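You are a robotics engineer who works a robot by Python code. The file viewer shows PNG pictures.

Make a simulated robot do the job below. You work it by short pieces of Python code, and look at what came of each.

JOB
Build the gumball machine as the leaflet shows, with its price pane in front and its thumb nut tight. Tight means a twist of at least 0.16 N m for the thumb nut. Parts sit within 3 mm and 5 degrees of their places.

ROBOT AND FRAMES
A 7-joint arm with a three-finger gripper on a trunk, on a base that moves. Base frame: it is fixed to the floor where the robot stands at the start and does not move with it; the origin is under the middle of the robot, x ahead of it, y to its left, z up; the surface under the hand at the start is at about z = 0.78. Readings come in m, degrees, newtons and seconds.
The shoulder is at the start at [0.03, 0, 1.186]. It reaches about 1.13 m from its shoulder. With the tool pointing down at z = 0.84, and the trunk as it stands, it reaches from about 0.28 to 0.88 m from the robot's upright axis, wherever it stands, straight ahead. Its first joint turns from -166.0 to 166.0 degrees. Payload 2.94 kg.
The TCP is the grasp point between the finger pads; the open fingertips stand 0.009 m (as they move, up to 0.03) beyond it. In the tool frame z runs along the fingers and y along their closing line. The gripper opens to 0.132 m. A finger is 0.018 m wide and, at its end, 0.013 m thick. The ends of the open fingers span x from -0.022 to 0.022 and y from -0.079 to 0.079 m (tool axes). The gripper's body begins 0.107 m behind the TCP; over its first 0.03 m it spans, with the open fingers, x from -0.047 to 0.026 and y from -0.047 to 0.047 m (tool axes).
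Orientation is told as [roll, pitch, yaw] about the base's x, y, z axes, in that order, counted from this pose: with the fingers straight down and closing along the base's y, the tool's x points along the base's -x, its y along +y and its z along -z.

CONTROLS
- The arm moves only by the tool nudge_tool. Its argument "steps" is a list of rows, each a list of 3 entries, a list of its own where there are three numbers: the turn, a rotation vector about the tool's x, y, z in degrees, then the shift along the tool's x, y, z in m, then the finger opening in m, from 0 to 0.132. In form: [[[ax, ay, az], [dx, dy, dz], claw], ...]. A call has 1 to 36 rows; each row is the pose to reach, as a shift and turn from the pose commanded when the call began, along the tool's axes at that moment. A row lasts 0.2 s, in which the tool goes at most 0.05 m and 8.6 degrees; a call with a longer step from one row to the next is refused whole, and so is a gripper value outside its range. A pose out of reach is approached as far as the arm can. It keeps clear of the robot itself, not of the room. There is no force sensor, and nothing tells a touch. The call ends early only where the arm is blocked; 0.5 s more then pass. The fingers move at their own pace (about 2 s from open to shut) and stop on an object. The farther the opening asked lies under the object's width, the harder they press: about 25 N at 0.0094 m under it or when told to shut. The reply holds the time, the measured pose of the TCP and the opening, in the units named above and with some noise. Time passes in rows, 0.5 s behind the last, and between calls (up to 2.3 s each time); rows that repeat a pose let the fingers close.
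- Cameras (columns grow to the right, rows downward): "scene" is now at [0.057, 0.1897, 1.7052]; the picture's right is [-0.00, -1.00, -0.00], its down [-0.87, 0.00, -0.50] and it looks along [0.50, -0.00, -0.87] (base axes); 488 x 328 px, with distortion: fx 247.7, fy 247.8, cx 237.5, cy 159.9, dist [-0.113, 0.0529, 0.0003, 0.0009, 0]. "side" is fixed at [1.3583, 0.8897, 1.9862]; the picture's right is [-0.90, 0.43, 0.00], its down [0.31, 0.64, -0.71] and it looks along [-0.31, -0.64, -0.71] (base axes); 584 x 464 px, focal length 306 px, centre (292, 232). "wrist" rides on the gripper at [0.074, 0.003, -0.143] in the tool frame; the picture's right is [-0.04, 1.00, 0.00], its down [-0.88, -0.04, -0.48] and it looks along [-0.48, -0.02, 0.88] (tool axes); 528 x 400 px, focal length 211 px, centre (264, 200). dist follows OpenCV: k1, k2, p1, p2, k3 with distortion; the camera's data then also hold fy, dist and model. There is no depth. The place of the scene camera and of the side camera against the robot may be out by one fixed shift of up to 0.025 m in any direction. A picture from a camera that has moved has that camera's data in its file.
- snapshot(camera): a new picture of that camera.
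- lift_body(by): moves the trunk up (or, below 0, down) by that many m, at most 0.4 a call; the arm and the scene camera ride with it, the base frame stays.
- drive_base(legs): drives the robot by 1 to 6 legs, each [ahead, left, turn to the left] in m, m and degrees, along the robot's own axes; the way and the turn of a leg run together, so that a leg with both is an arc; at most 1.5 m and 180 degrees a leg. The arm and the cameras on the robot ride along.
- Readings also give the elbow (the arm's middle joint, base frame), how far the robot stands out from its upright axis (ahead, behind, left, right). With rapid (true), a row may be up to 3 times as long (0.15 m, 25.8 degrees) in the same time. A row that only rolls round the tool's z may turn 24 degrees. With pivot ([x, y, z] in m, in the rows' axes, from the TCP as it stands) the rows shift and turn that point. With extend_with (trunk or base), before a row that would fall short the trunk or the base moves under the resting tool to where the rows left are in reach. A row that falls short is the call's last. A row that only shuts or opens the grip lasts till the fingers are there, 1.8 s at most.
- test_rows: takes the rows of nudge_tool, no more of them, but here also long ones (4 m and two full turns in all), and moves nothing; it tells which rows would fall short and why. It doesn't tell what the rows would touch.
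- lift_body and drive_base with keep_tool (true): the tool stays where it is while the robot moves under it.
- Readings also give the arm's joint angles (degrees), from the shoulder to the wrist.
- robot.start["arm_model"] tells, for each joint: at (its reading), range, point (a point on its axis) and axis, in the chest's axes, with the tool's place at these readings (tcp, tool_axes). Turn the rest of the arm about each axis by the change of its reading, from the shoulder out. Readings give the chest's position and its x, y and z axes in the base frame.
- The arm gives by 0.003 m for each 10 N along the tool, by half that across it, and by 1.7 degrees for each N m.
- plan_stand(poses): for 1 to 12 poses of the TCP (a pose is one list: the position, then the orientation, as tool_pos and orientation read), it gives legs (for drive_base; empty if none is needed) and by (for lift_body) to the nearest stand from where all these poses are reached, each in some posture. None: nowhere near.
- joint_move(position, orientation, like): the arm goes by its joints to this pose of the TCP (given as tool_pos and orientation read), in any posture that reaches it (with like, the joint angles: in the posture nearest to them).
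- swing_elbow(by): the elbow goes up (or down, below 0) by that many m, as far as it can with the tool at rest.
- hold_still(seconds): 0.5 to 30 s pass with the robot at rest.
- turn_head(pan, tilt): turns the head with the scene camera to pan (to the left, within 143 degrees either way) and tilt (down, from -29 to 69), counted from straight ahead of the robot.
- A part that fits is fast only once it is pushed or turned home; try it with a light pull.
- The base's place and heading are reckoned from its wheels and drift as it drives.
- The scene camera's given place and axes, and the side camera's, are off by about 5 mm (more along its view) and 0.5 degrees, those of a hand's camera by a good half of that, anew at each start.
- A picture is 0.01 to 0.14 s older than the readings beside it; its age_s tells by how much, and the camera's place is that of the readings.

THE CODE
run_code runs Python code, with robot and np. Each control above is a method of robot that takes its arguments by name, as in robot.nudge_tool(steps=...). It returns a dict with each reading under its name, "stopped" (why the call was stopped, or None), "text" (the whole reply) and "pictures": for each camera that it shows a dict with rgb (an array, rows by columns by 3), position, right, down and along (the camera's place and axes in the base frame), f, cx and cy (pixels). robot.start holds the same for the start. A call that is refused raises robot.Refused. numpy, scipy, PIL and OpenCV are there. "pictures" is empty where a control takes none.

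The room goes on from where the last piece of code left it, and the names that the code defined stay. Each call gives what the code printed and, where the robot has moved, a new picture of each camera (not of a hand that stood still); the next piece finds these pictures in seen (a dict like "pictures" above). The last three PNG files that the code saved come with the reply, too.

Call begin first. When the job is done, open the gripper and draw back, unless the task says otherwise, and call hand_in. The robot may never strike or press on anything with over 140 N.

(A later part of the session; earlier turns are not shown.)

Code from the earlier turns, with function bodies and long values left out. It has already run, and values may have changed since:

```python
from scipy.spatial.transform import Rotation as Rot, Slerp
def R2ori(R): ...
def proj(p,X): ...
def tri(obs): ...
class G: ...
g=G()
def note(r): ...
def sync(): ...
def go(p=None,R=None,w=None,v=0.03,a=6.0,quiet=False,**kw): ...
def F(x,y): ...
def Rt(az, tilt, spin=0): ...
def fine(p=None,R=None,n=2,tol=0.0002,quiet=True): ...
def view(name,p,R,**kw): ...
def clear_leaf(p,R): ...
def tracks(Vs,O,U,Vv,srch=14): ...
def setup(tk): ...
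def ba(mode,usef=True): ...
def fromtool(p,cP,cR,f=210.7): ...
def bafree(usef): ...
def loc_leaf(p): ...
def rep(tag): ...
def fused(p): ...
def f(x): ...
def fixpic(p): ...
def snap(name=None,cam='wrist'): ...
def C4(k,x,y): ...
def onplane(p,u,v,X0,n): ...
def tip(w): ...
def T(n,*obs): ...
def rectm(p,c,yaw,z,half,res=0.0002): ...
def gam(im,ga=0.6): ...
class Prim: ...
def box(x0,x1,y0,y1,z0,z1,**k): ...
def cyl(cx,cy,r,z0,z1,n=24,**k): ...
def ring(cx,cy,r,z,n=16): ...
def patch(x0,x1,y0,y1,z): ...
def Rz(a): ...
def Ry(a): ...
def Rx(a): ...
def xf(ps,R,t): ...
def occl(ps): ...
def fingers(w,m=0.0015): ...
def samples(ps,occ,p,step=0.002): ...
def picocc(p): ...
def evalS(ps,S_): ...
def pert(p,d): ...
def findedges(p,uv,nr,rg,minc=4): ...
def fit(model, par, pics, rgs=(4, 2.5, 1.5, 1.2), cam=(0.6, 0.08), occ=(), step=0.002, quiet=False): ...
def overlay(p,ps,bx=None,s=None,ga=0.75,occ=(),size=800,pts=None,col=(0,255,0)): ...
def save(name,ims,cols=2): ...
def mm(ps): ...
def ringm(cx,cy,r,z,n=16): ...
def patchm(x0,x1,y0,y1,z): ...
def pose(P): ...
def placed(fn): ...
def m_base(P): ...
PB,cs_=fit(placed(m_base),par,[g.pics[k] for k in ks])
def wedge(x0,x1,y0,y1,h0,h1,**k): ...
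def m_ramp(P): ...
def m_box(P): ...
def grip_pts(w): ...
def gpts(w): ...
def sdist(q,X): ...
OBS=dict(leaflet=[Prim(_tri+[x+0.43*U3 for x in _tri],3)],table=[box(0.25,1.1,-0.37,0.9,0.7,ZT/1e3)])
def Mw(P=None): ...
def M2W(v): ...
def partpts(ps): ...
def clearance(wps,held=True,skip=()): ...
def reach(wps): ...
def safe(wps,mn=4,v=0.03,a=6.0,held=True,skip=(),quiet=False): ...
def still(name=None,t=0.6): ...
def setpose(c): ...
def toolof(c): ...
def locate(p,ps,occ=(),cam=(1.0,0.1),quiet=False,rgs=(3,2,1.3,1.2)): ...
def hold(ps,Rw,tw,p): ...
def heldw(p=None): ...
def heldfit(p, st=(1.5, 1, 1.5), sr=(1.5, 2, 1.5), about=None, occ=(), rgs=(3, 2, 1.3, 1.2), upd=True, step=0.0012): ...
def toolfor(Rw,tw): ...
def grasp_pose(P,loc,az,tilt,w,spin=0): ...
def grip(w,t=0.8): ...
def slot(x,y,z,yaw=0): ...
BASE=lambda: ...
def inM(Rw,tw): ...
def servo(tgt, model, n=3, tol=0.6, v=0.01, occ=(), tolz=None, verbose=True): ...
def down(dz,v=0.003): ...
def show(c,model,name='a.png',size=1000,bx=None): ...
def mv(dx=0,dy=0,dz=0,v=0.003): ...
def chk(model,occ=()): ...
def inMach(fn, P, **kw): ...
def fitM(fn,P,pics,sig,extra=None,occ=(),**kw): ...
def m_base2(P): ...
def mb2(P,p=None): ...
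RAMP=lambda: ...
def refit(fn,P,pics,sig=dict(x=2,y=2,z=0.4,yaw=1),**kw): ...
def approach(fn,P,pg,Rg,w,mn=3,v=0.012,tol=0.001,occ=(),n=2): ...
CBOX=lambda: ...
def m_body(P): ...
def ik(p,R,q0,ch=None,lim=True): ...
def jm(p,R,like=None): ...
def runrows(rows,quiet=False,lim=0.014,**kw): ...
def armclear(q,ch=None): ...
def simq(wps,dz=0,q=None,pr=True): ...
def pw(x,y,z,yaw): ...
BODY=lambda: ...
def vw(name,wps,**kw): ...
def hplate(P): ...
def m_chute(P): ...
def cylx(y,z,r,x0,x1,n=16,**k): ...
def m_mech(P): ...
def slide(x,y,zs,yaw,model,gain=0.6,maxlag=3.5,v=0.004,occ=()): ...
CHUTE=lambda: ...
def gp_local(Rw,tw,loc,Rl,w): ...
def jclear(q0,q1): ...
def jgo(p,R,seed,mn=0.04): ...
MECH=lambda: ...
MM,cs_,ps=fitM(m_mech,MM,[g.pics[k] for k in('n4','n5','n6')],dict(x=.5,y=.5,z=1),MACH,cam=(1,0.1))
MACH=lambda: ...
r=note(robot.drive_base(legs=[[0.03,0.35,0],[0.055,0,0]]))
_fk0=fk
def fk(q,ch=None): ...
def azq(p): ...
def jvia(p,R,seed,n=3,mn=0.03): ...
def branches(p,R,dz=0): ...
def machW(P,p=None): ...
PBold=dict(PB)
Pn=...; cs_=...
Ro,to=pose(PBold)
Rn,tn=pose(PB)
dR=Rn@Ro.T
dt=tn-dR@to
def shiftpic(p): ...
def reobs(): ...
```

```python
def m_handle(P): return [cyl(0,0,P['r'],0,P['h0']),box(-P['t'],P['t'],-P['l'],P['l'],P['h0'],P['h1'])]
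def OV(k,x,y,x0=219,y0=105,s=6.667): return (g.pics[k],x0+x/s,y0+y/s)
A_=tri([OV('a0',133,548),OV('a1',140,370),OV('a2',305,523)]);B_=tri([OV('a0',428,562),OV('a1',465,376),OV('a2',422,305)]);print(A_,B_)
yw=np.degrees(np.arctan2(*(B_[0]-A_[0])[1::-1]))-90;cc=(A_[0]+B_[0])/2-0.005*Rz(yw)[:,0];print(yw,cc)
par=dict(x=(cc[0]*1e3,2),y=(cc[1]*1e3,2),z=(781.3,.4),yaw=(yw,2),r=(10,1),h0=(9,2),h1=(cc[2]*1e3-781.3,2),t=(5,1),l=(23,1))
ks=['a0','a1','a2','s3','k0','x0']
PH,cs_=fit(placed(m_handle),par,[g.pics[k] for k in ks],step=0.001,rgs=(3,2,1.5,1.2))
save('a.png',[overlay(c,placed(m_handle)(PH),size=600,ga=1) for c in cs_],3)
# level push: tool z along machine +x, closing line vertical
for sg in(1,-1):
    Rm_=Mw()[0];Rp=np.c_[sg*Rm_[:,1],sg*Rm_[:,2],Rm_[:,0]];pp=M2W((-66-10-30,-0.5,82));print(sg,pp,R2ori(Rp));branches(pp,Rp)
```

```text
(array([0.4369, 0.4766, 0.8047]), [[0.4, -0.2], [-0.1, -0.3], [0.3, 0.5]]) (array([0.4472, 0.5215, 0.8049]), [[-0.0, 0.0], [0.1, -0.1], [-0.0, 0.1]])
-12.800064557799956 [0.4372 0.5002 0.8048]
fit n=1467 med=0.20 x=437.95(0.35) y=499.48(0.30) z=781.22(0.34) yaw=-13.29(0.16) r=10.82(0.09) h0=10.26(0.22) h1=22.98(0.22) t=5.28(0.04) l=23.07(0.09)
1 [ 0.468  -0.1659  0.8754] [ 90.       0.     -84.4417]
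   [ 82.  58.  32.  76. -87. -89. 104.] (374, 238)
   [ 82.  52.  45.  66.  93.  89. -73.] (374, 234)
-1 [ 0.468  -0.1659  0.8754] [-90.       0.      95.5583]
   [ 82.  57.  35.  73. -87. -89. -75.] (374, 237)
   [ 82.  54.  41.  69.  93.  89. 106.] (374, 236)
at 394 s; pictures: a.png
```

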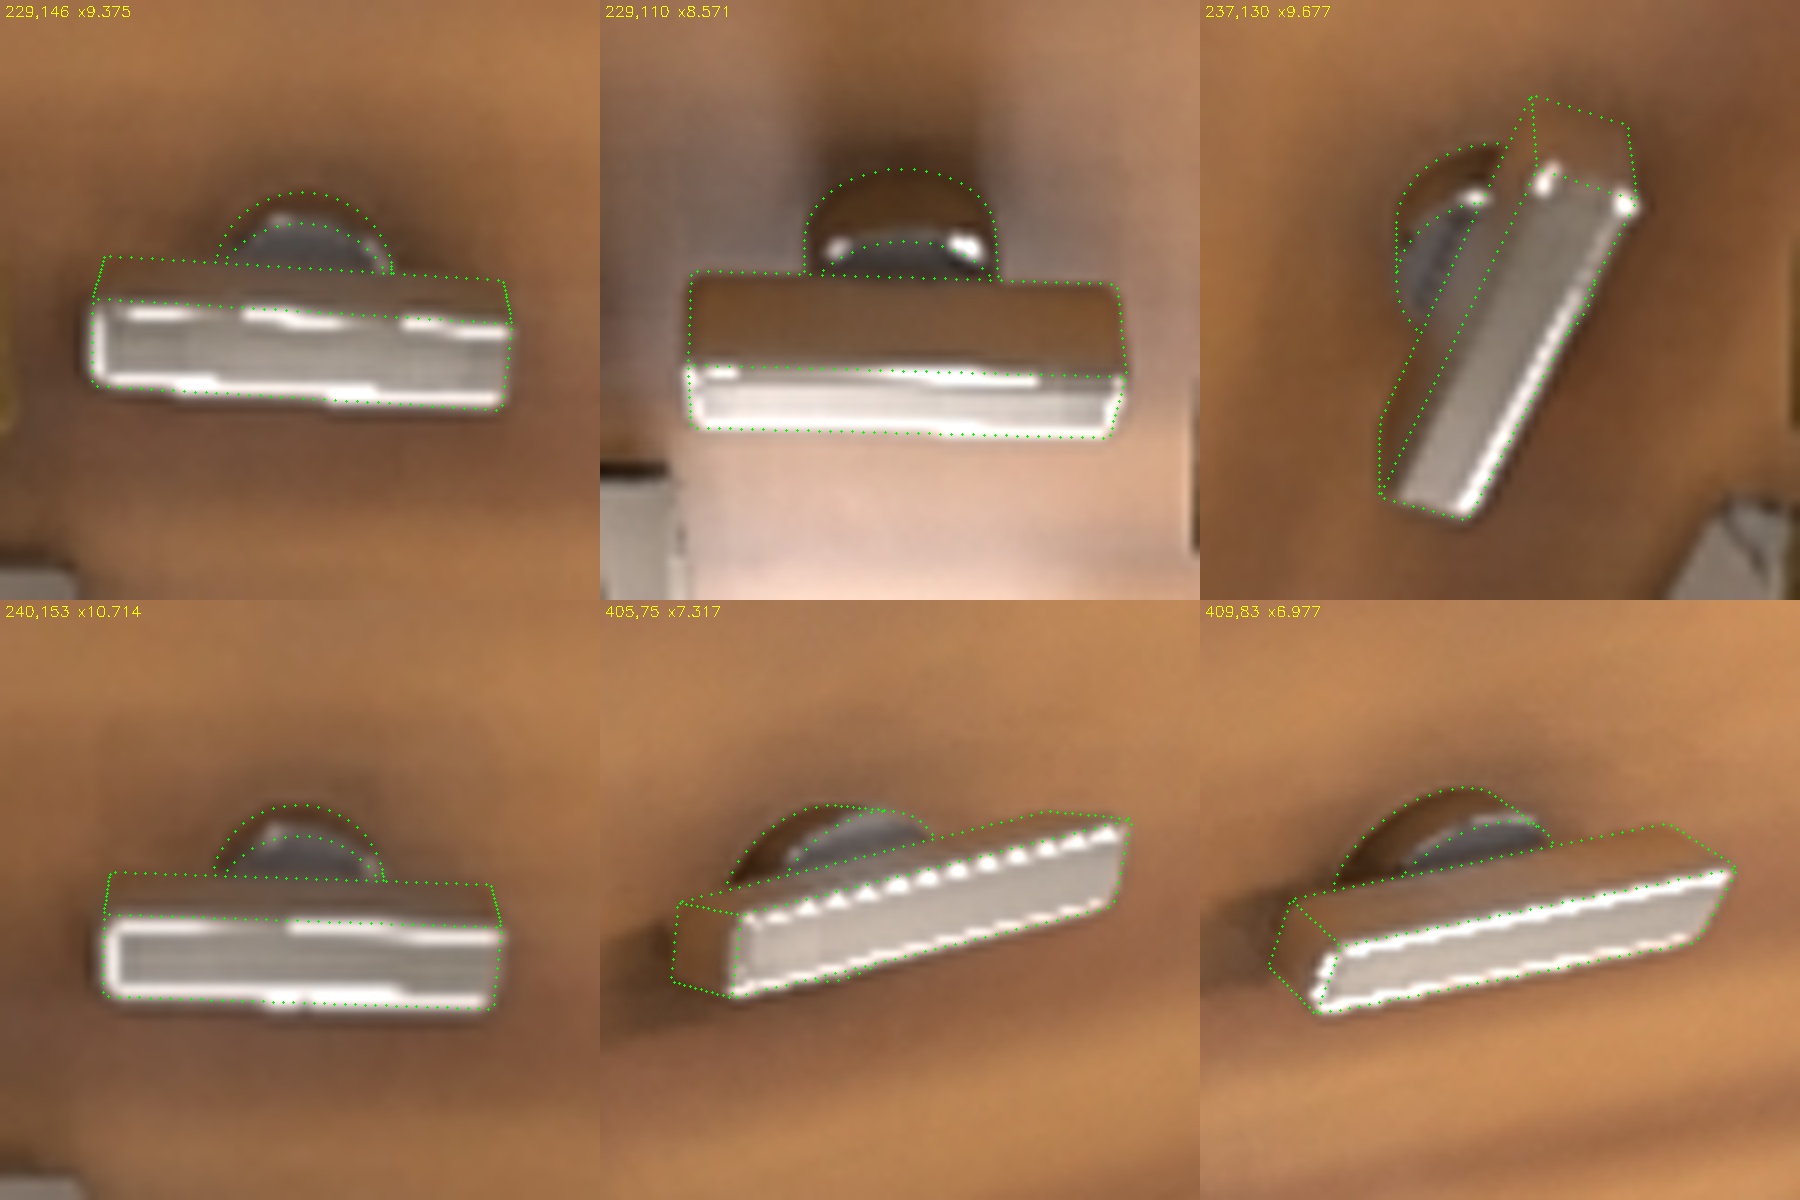

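```python
sync()
pg,Rg=grasp_pose(PH,(0,0,12.5),-90,0,0.0105)
safe([(pg+[0,0,0.025],Rg,0.03)])
p=still('a3')
PH2,_=refit(m_handle,PH,[p],cam=None,step=0.001,sig=dict(x=1,y=1,z=.4,yaw=.3))
setpose(p)
pg,Rg=grasp_pose(PH2,(0,0,12.5),-90,0,0.0105)
c=approach(m_handle,PH2,pg,Rg,0.028,v=0.008)
grip(0.0,1.0)
p=snap('a4');hold(mm(m_handle(PH2)),*pose(PH2),dict(c,width=p['width']))
im1=heldfit(p,st=(1,1,.5),sr=(1,.3,.5),step=0.001)
go(g.pc+[0,0,0.04],v=0.008)
p=still('a5');im2=heldfit(p,upd=False,st=(1,1,.5),sr=(1,.3,.5),step=0.001)
save('a.png',[im1,im2])
print(g.held['t']*1000,g.held['R'])
```

```text
clear {'leaflet': np.float64(25.3)} every row is in reach
 pos [0.4381 0.5009 0.8487] ori [-0.1, 0.1, -103.3] w 0.0306 err mm [0.1 1.4 1.8] deg [ 0.1  0.1 -0. ] q [-22.7, -14.6, 73.8, 98.3, 0.4, 22.3, 126.6] stopped: None
fit n=225 med=0.25 x=437.15(0.09) y=500.29(0.18) z=781.13(0.38) yaw=-13.32(0.23)
 grasp err [ 0.3  0.  -0.5] reading [-0.  -0.1 -0.5]
width 0.0121
fit n=132 med=0.35 x=0.18(0.24) y=-0.16(0.11) z=0.05(0.47) a=-0.07(0.84) b=0.04(0.29) c=-0.01(0.30)
 pos [0.4362 0.4987 0.8609] ori [-0.2, -0.2, -103.4] w 0.0121 err mm [-1.  -1.6 -0.9] deg [-0.1  0.2 -0.1] q [-22.9, -15.9, 72.1, 100.0, 0.1, 23.9, 127.2] stopped: None
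fit n=127 med=0.31 x=0.02(0.22) y=-0.02(0.10) z=-0.04(0.45) a=-0.21(0.87) b=0.05(0.29) c=-0.04(0.28)
[ 0.1355 -0.4203 40.2863] [[-0.0011  1.     -0.0024]
 [ 1.      0.0011 -0.0021]
 [-0.0021 -0.0024 -1.    ]]
at 402 s; pictures: scene, wrist, side, a.png
```

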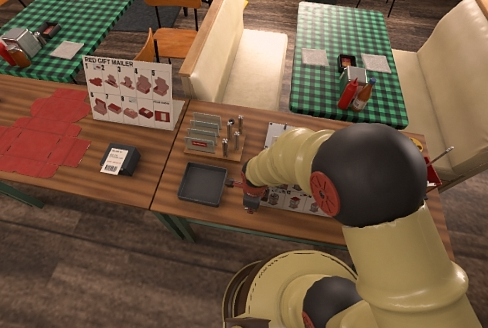

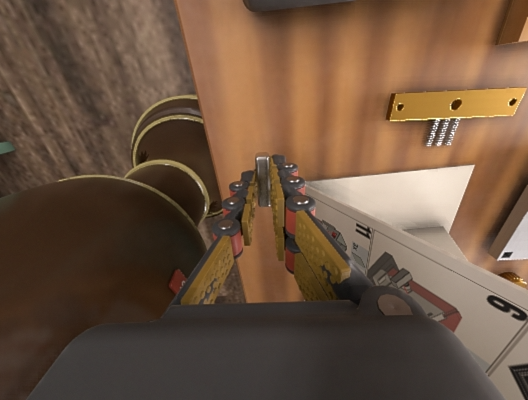

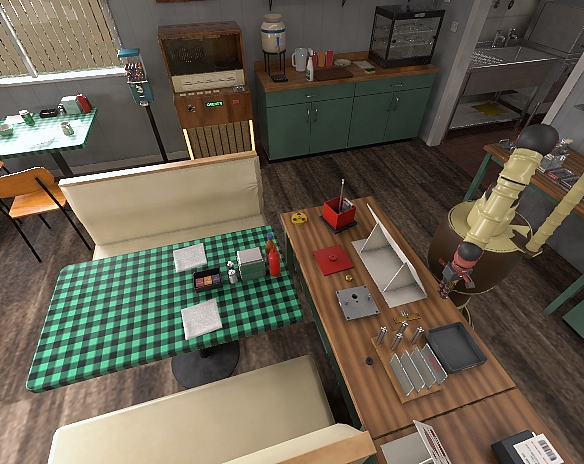

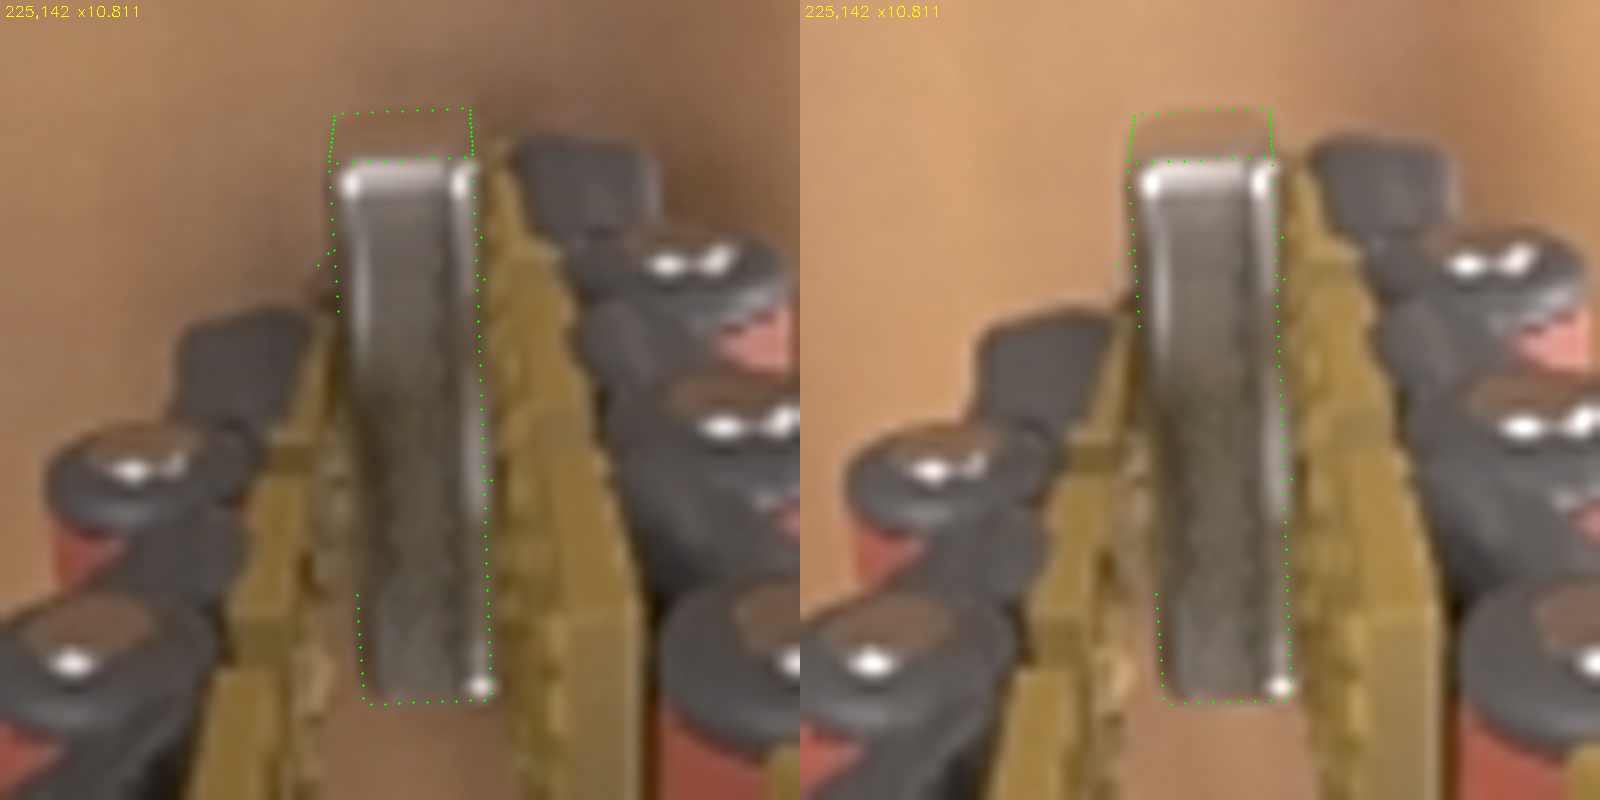

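```python
def m_mech2(P):
    ps=m_mech(P)
    for q in ps[:4]: q.use=False
    return ps
held_=g.held;g.held=None
for ks in(['n6'],['z0'],['z1']):
    Q,cs_,ps=fitM(m_mech2,dict(MM,z=58.5),[g.pics[k] for k in ks],dict(y=.5,z=1),lambda:BASE()+BODY()+CHUTE(),cam=(1,0.1),step=0.001,rgs=(1.5,1.2,1))
g.held=held_
g.Rpart=np.array([[0,0,-1.],[0,1,0],[1,0,0]])
def slot(x,y,z,yaw=0):
    R,t=Mw();return toolfor(R@Rz(yaw)@g.Rpart,M2W((x,y,z)))
def inM(Rw,tw):
    R,t=Mw();return (R.T@(tw-t)*1000).round(2),Rot.from_matrix(R.T@Rw@g.Rpart.T).as_euler('xyz',degrees=True).round(2)
sync()
ph,Rh=slot(-105,-0.5,82,0.18)
wps=[([0.39,0.46,0.97],None),([0.38,0.1,0.98],Rt(-90,0)),([0.38,-0.15,0.98],Rt(-84.4,0)),([0.42,-0.17,0.95],Rh),(ph,Rh)]
simq(wps);print(clearance(wps),reach(wps))
```

```text
fit n=2152 med=0.24 y=-0.41(0.22) z=58.89(0.16)
fit n=2396 med=0.23 y=-0.78(0.27) z=59.40(0.34)
fit n=1942 med=0.19 y=-0.49(0.22) z=58.36(0.20)
[-19. -16.  42. 127.   0.  27. 123.] [663. 235.  -0.]
[ 45.  -5.  34. 120.  -0.  30.  47.] [365. 258.  -0.]
[63. 17. 32. 88. -0. 43. 23.] [261. 222.  -0.]
[ 87.  46.  38.  79.  89.  90. -72.] [292. 257.  -0.]
[ 86.  56.  36.  73.  89.  90. -75.] [413. 255.  -0.]
{} every row is in reach
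at 402 s; pictures: scene, wrist, side
```

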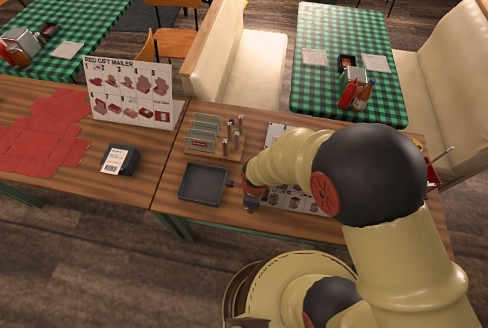

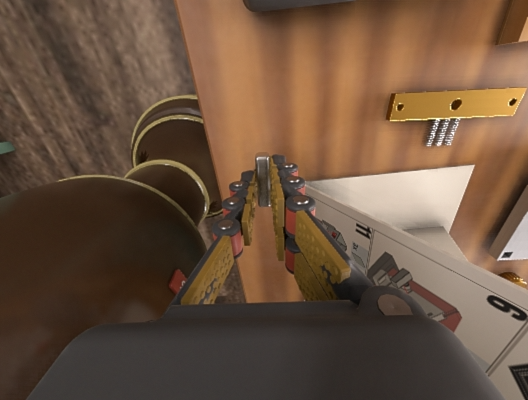

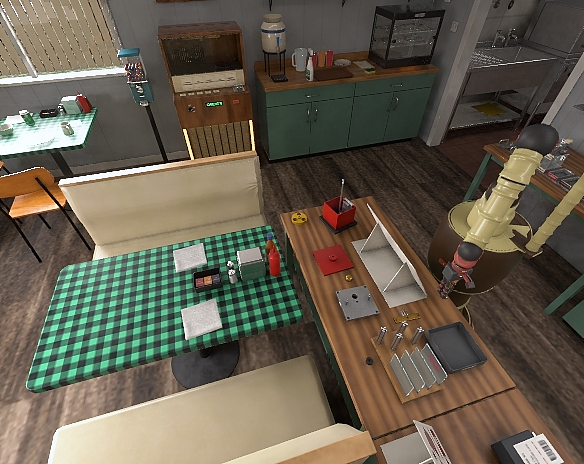

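```python
MM.update(z=58.8,y=-0.5)
safe(wps,v=0.035)
c=servo((-82,-0.5,82.2,0.18),MACH,tol=0.5,n=4)
save('a.png',[show(c,MACH,None,900),show(c,MACH,None,900,bx=(262,160,60))])
```

```text
clear {} every row is in reach
 pos [ 0.4321 -0.1702  0.8768] ori [90.0, -0.1, -84.4] w 0.0121 err mm [ 3.2 -0.3  0.9] deg [-0.  -0.1 -0. ] q [85.7, 37.9, 66.8, 51.3, 89.7, 90.2, -66.2] stopped: None
 at [-102.3    -0.05   82.5 ] [ 0.1  -0.11  0.08] | vs reading [-0.7  0.6 -0.1]
 at [-82.7   -1.01  82.76] [ 0.04 -0.14  0.09] | vs reading [-0.  -0.3 -0.2]
 at [-81.87  -0.07  81.74] [ 0.03 -0.15  0.07] | vs reading [-0.   0.   0.2]
at 415 s; pictures: scene, wrist, side, a.png
```

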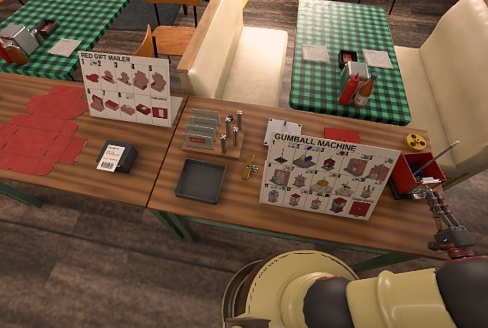

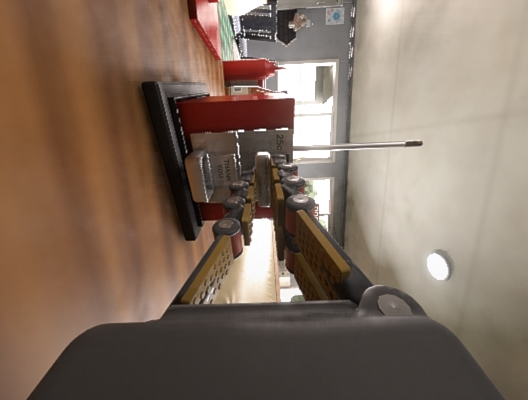

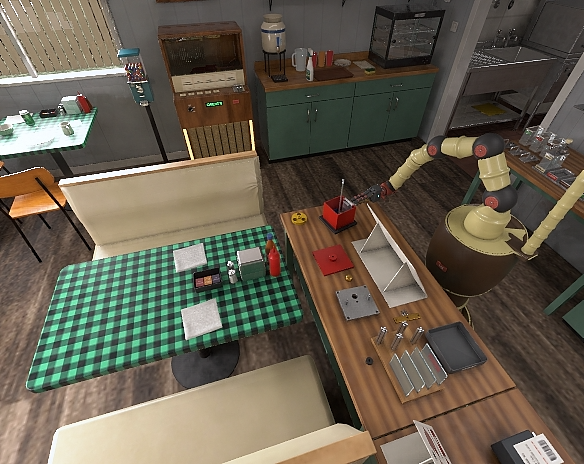

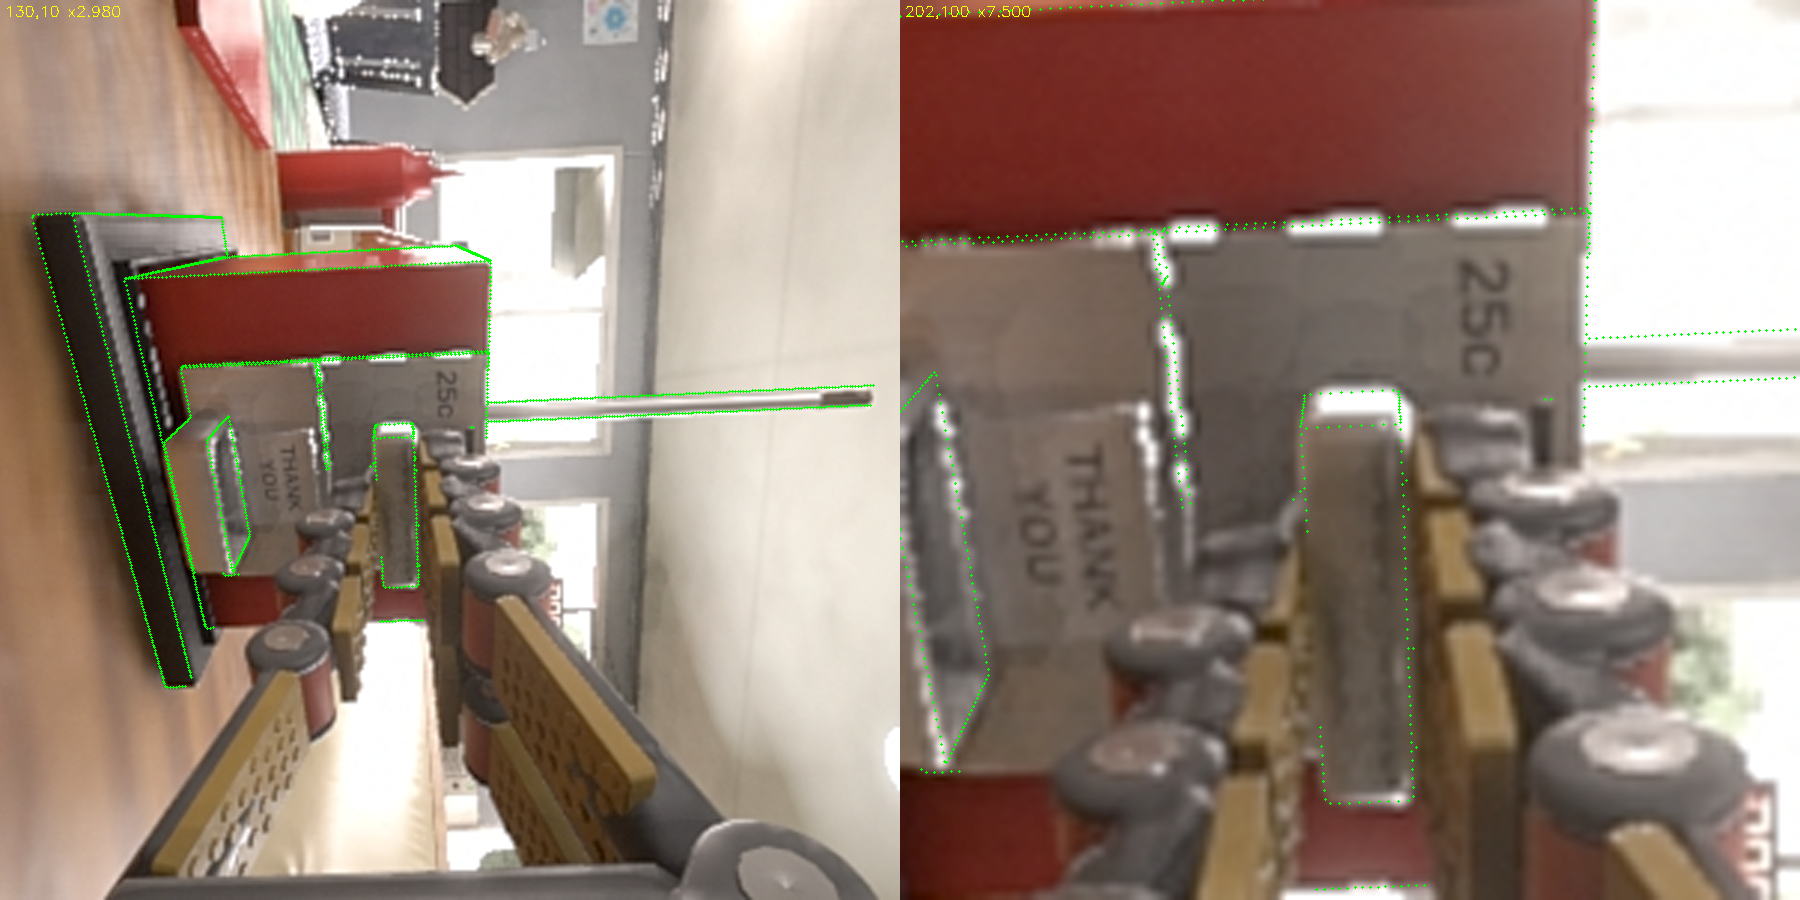

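```python
mv(6,-0.2,0.2);c=chk(MACH)
mv(3,0,0);c=chk(MACH)
mv(3,0,0);c=chk(MACH)
save('a.png',[show(c,MACH,None,900,bx=(262,160,60))])
```

```text
part [-76.43  -1.6   81.72] [ 0.04 -0.13  0.06] | cmd [-76.   -0.7  82.4] [0.   0.   0.18] | reading [-75.5   -1.33  81.18] w 0.0121
part [-73.44  -0.84  81.65] [ 0.07 -0.13  0.09] | cmd [-73.   -0.7  82.4] [0.   0.   0.18] | reading [-73.44   0.02  82.24] w 0.0121
part [-70.56  -1.59  81.49] [0.14 0.17 0.19] | cmd [-70.   -0.7  82.4] [0.   0.   0.18] | reading [-71.13  -1.53  81.13] w 0.0121
at 419 s; pictures: scene, wrist, side, a.png
```

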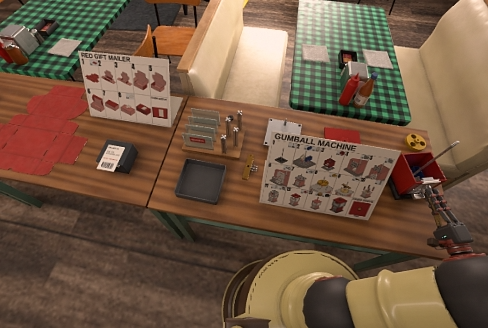

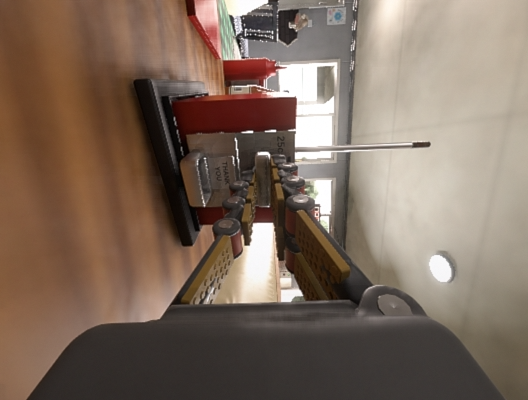

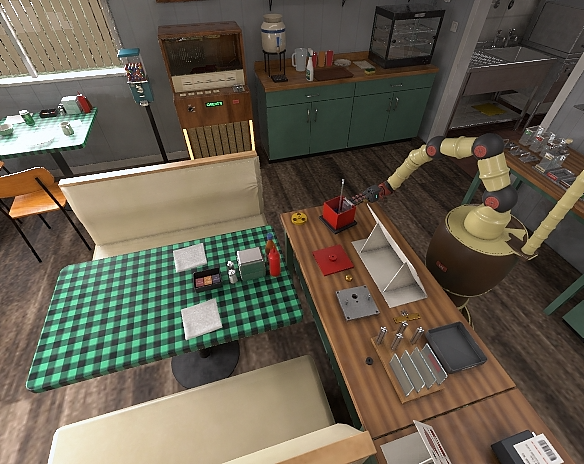

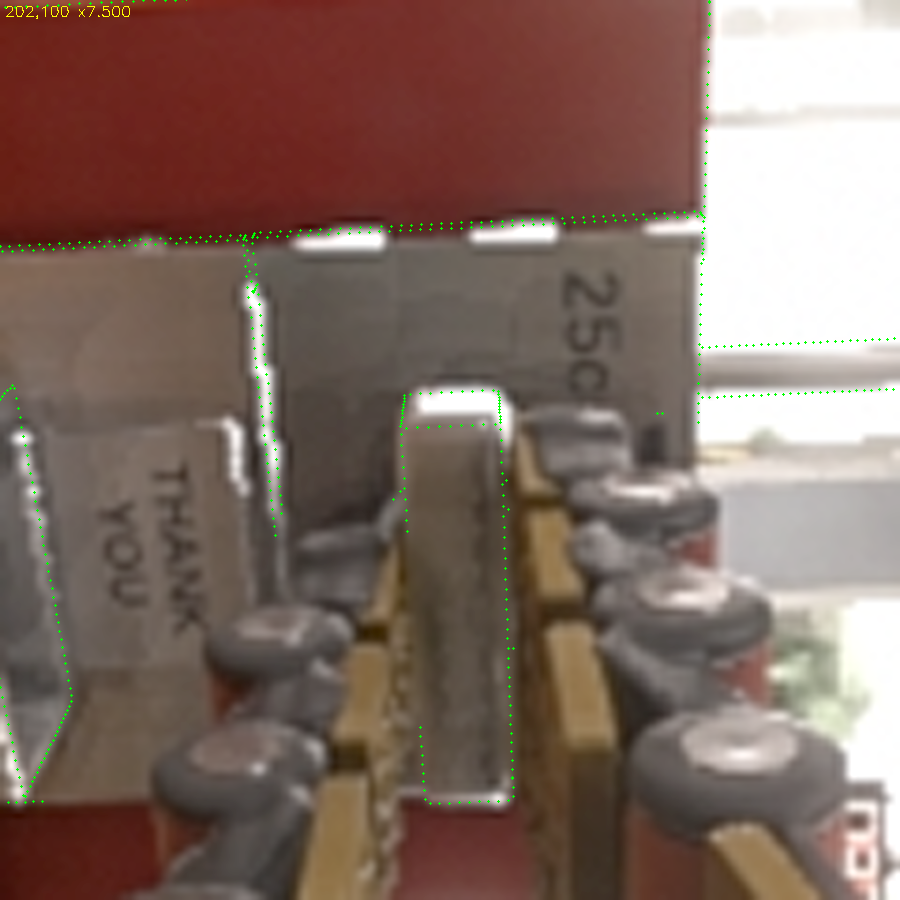

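```python
mv(3,0.3,0);c=chk(MACH)
mv(2,0,0);c=chk(MACH)
mv(1.5,0,0);c=chk(MACH)
save('a.png',[show(c,MACH,None,900,bx=(240,160,110))])
```

```text
part [-67.3  -1.3  82. ] [0.1  0.05 0.1 ] | cmd [-67.   -0.4  82.4] [0.   0.   0.18] | reading [-67.35  -1.3   82.01] w 0.0121
part [-67.31  -1.3   82.03] [0.08 0.01 0.1 ] | cmd [-65.   -0.4  82.4] [0.   0.   0.18] | reading [-67.3   -1.21  82.  ] w 0.0121
part [-67.35  -1.2   82.13] [0.05 0.05 0.07] | cmd [-63.5  -0.4  82.4] [0.   0.   0.18] | reading [-66.58  -1.2   81.66] w 0.0121
at 423 s; pictures: scene, wrist, side, a.png
```

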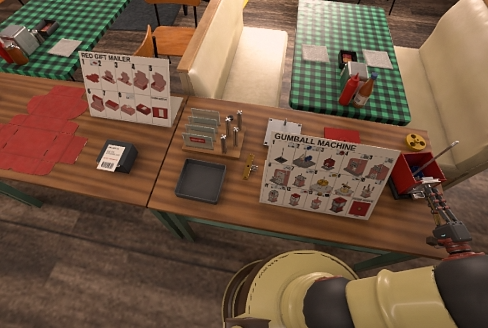

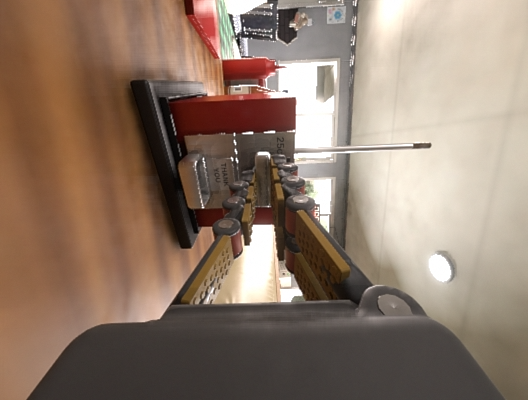

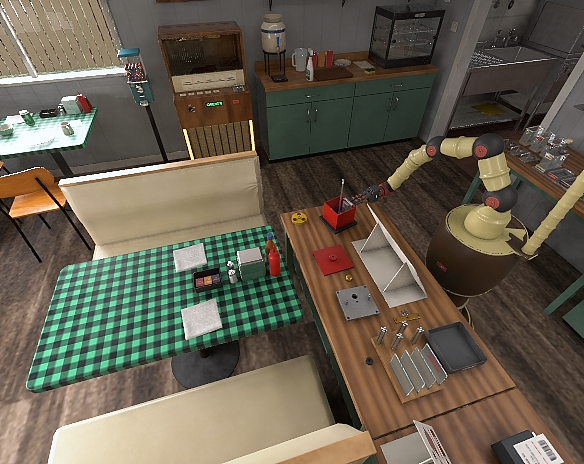

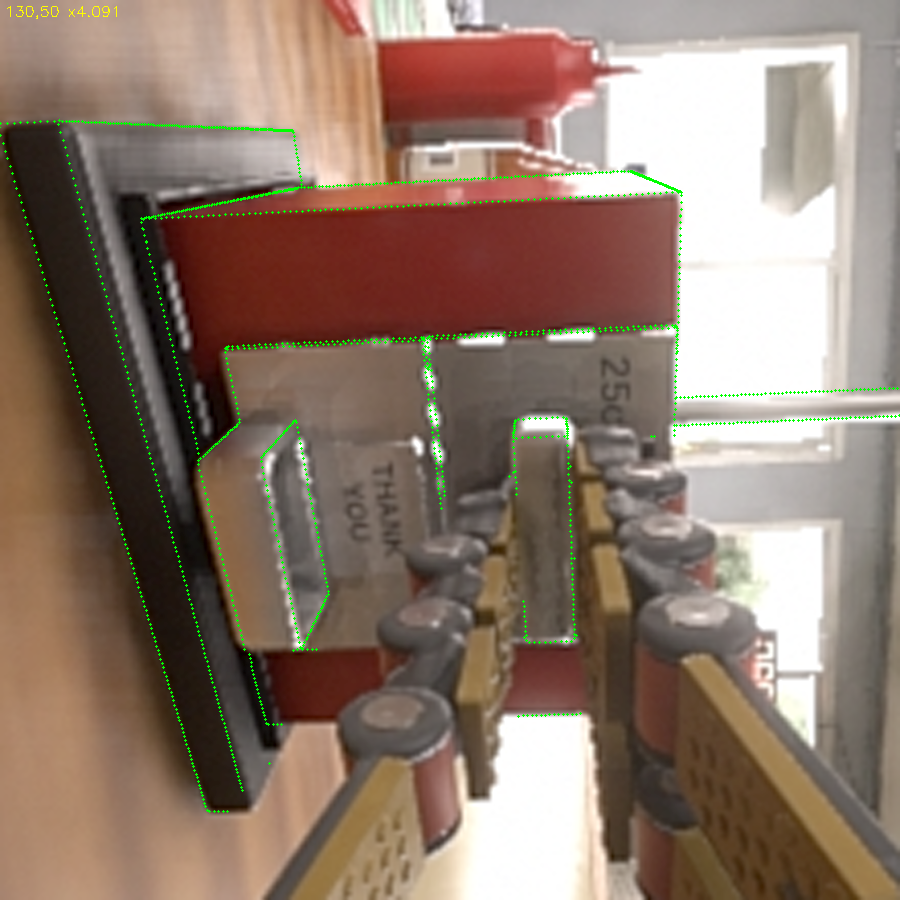

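```python
mv(1.5,0,0);c=chk(MACH)
pa=snap()
mv(-5.3,-0.6,-0.2);c=chk(MACH)
mv(-2,0,0);c=chk(MACH)
mv(-1,0,0);c=chk(MACH)
```

```text
part [-67.18  -1.23  82.07] [0.05 0.01 0.07] | cmd [-62.   -0.4  82.4] [0.   0.   0.18] | reading [-66.58  -1.2   81.69] w 0.0121
part [-67.34  -1.23  82.11] [0.05 0.05 0.09] | cmd [-67.3  -1.   82.2] [0.   0.   0.18] | reading [-66.62  -1.29  81.66] w 0.0121
part [-68.01  -1.41  82.22] [0.03 0.01 0.31] | cmd [-69.3  -1.   82.2] [0.   0.   0.18] | reading [-67.43  -1.    82.07] w 0.0121
part [-68.26  -1.43  82.17] [0.06 0.02 0.22] | cmd [-70.3  -1.   82.2] [0.   0.   0.18] | reading [-67.79  -1.26  82.09] w 0.0121
at 427 s; pictures: scene, wrist, side
```

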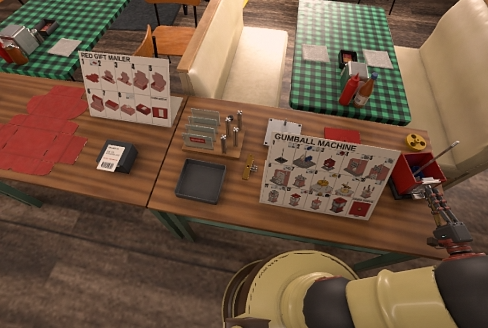

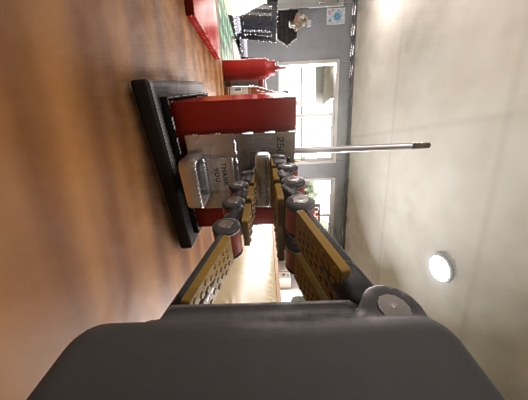

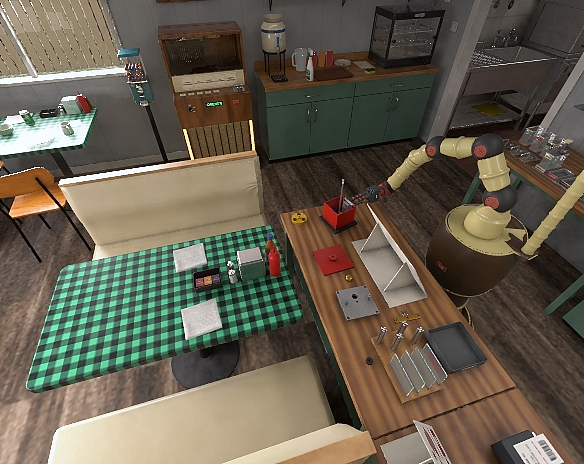

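```python
mv(-1.7,0,0);c=chk(MACH)
mv(8,0,0);c=chk(MACH)
mv(-3.3,0,0)
grip(0.03,0.6);g.held=None
mv(-30,0,0,v=0.008)
p1=still('a6')
wps=[(M2W((-150,0,150)),None),(M2W((-125,0,125)),Rt(-84.4,0))]
safe(wps);p2=still('a7')
def m_handleM(P): return xf(m_handle(P),g.Rpart_h,[0,0,0])
g.Rpart_h=g.Rpart.copy();g.Rpart=np.eye(3)
MH=dict(PH,x=-66.5,y=-1,z=82.1,yaw=0.18,rx=0,t=5.7,l=23.5)
MH,cs_,ps=fitM(m_handleM,MH,[p1,p2],dict(x=1,y=1,z=1,rx=2),MACH,cam=(1,0.1),step=0.001)
save('a.png',[overlay(c,ps,size=900,bx=(*proj(c,M2W((-75,0,82)))[0],55)) for c in cs_])
```

```text
part [-69.57  -1.4   82.14] [0.06 0.13 0.09] | cmd [-72.   -1.   82.2] [0.   0.   0.18] | reading [-69.56  -1.45  82.5 ] w 0.0121
part [-67.04  -1.11  82.1 ] [0.06 0.3  0.02] | cmd [-64.   -1.   82.2] [0.   0.   0.18] | reading [-66.16  -0.63  82.45] w 0.0121
width 0.0303
clear {'body': np.float64(23.9), 'mech': np.float64(20.4)} every row is in reach
 pos [ 0.4483 -0.1678  0.9179] ori [0.0, 0.1, -84.3] w 0.0303 err mm [-0.7 -0.5 -0.5] deg [0.1 0.  0.1] q [58.3, 19.2, 41.6, 72.9, 0.1, 46.2, 27.0] stopped: None
fit n=5090 med=0.27 x=-66.54(0.16) y=-0.70(0.13) z=82.67(0.12) rx=1.13(0.38)
at 438 s; pictures: scene, wrist, side, a.png
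```

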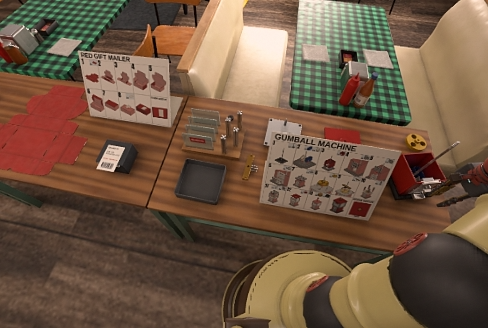

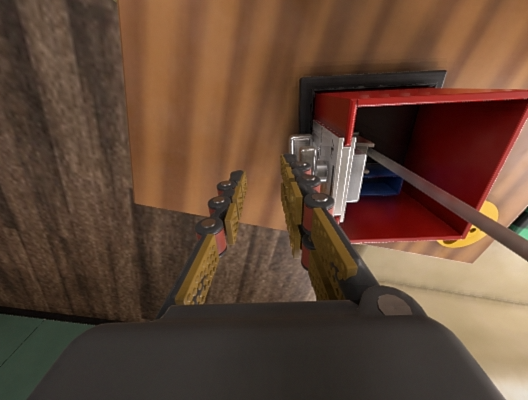

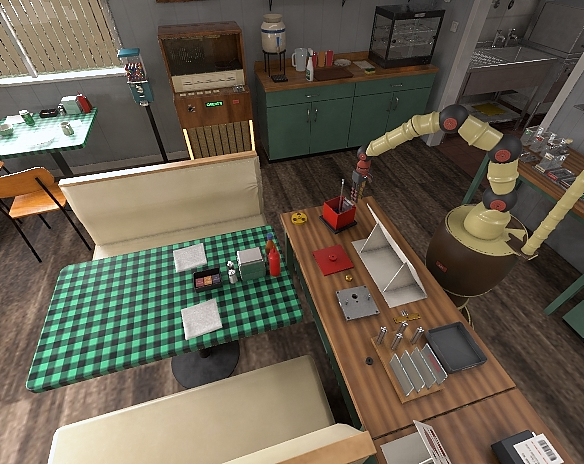

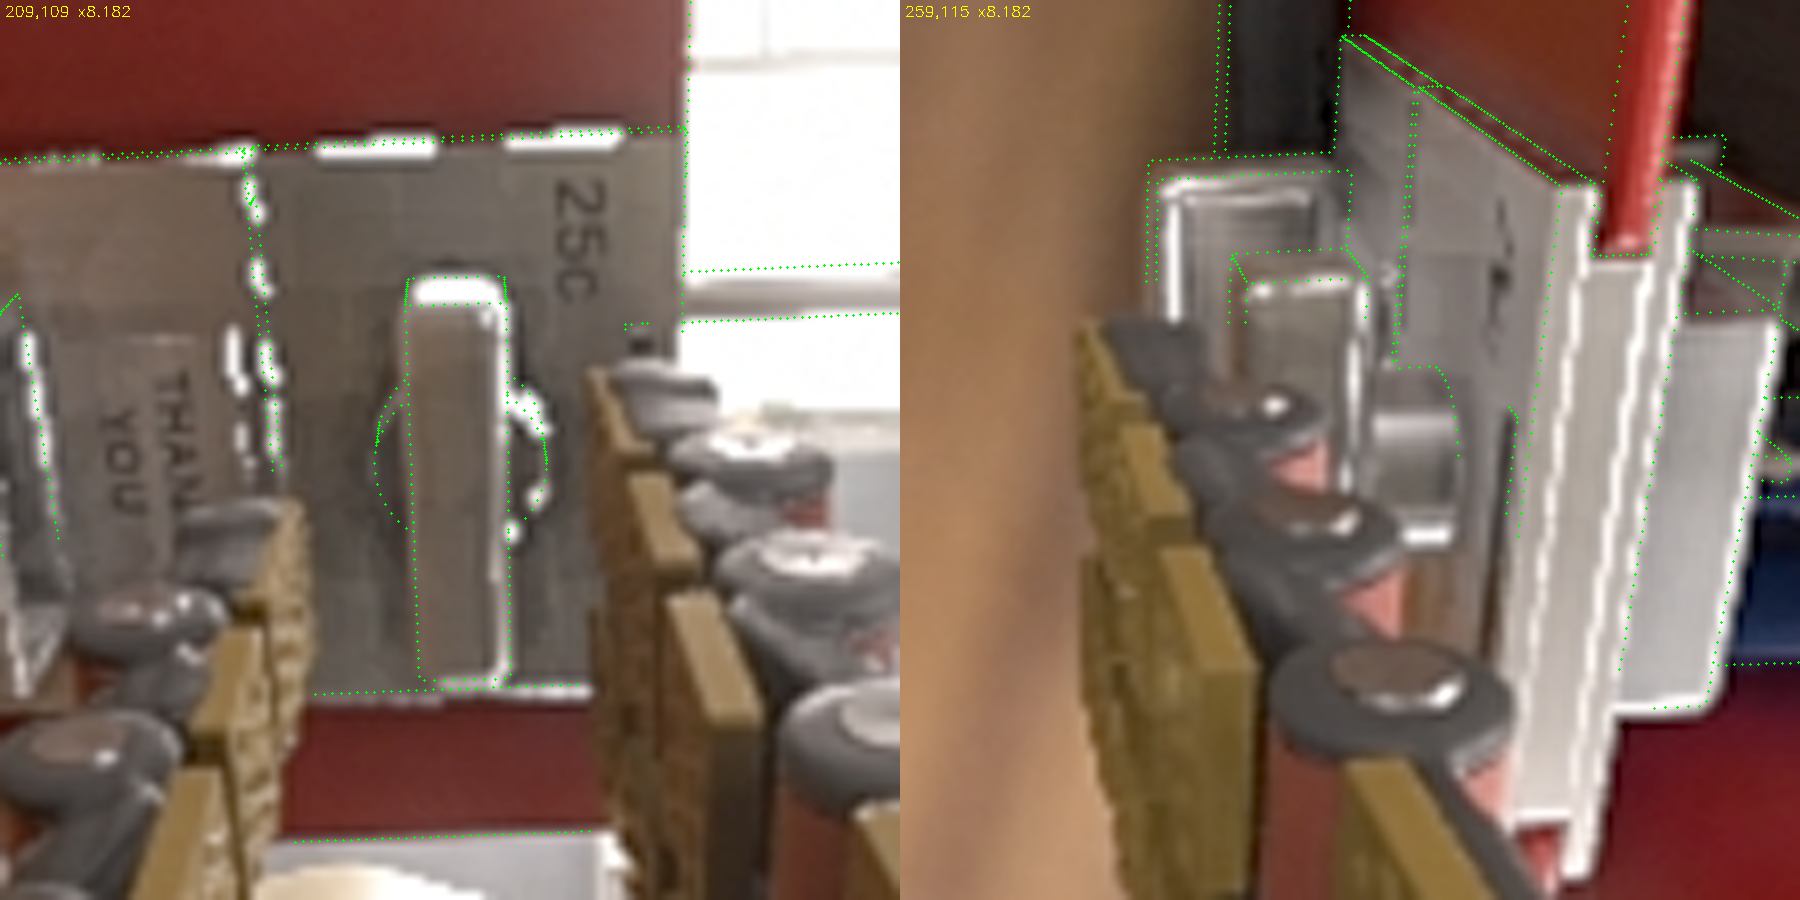

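```python
MH['rx']=0
HANDLE=lambda: inMach(m_handleM,MH)(MH)
MACH=lambda: BASE()+RAMP()+CBOX()+BODY()+CHUTE()+MECH()+HANDLE()
OBS['handle']=HANDLE()
sync()
p=vw('a8',[(M2W((-125,-20,165)),None,0.05),(M2W((-70,-55,160)),None)])
c=locate(p,MACH())
save('a.png',[overlay(c,[],size=800,bx=(*proj(c,M2W((-70,0,82)))[0],35),ga=1),overlay(c,MACH(),size=800,bx=(*proj(c,M2W((-70,0,82)))[0],35))])
safe([(M2W((-125,-30,200)),None),([0.45,-0.15,1.16],Rt(-60,0),0.132),([0.6,0.15,1.16],Rt(-20,0)),([0.78,0.33,1.12],Rt(-13,0))],v=0.04)
vw('e0',[([0.79,0.35,0.93],Rt(-13,0))])
vw('e1',[([0.77,0.27,0.93],Rt(77,40))])
save('b.png',[overlay(g.pics[k],[],size=900,bx=(264,130,120),ga=1) for k in('e0','e1')])
```

```text
a8 [56.2, 28.9, 33.8, 61.0, 0.1, 56.2, 29.1]
fit n=1556 med=0.33 
 located: vs reading [ 0.92  0.71 -0.78] vs cmd [ 3.   -0.4  -0.95] [-0.08  0.24 -0.14]
clear {'rod': np.float64(26.0), 'body': np.float64(22.7), 'mech': np.float64(22.6)} every row is in reach
 pos [0.78   0.3354 1.1168] ori [-0.3, 0.1, -13.0] w 0.1322 err mm [ 0.   5.4 -3.2] deg [-0.3  0.2  0. ] q [2.6, 18.7, 27.1, 65.2, -0.2, 68.9, 11.6] stopped: None
e0 [1.6, 27.7, 34.7, 66.4, -0.3, 51.2, 12.6]
e1 [23.2, 26.7, 47.2, 57.6, 44.3, 64.4, -124.7]
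at 454 s; pictures: scene, wrist, side, a.png, b.png
```

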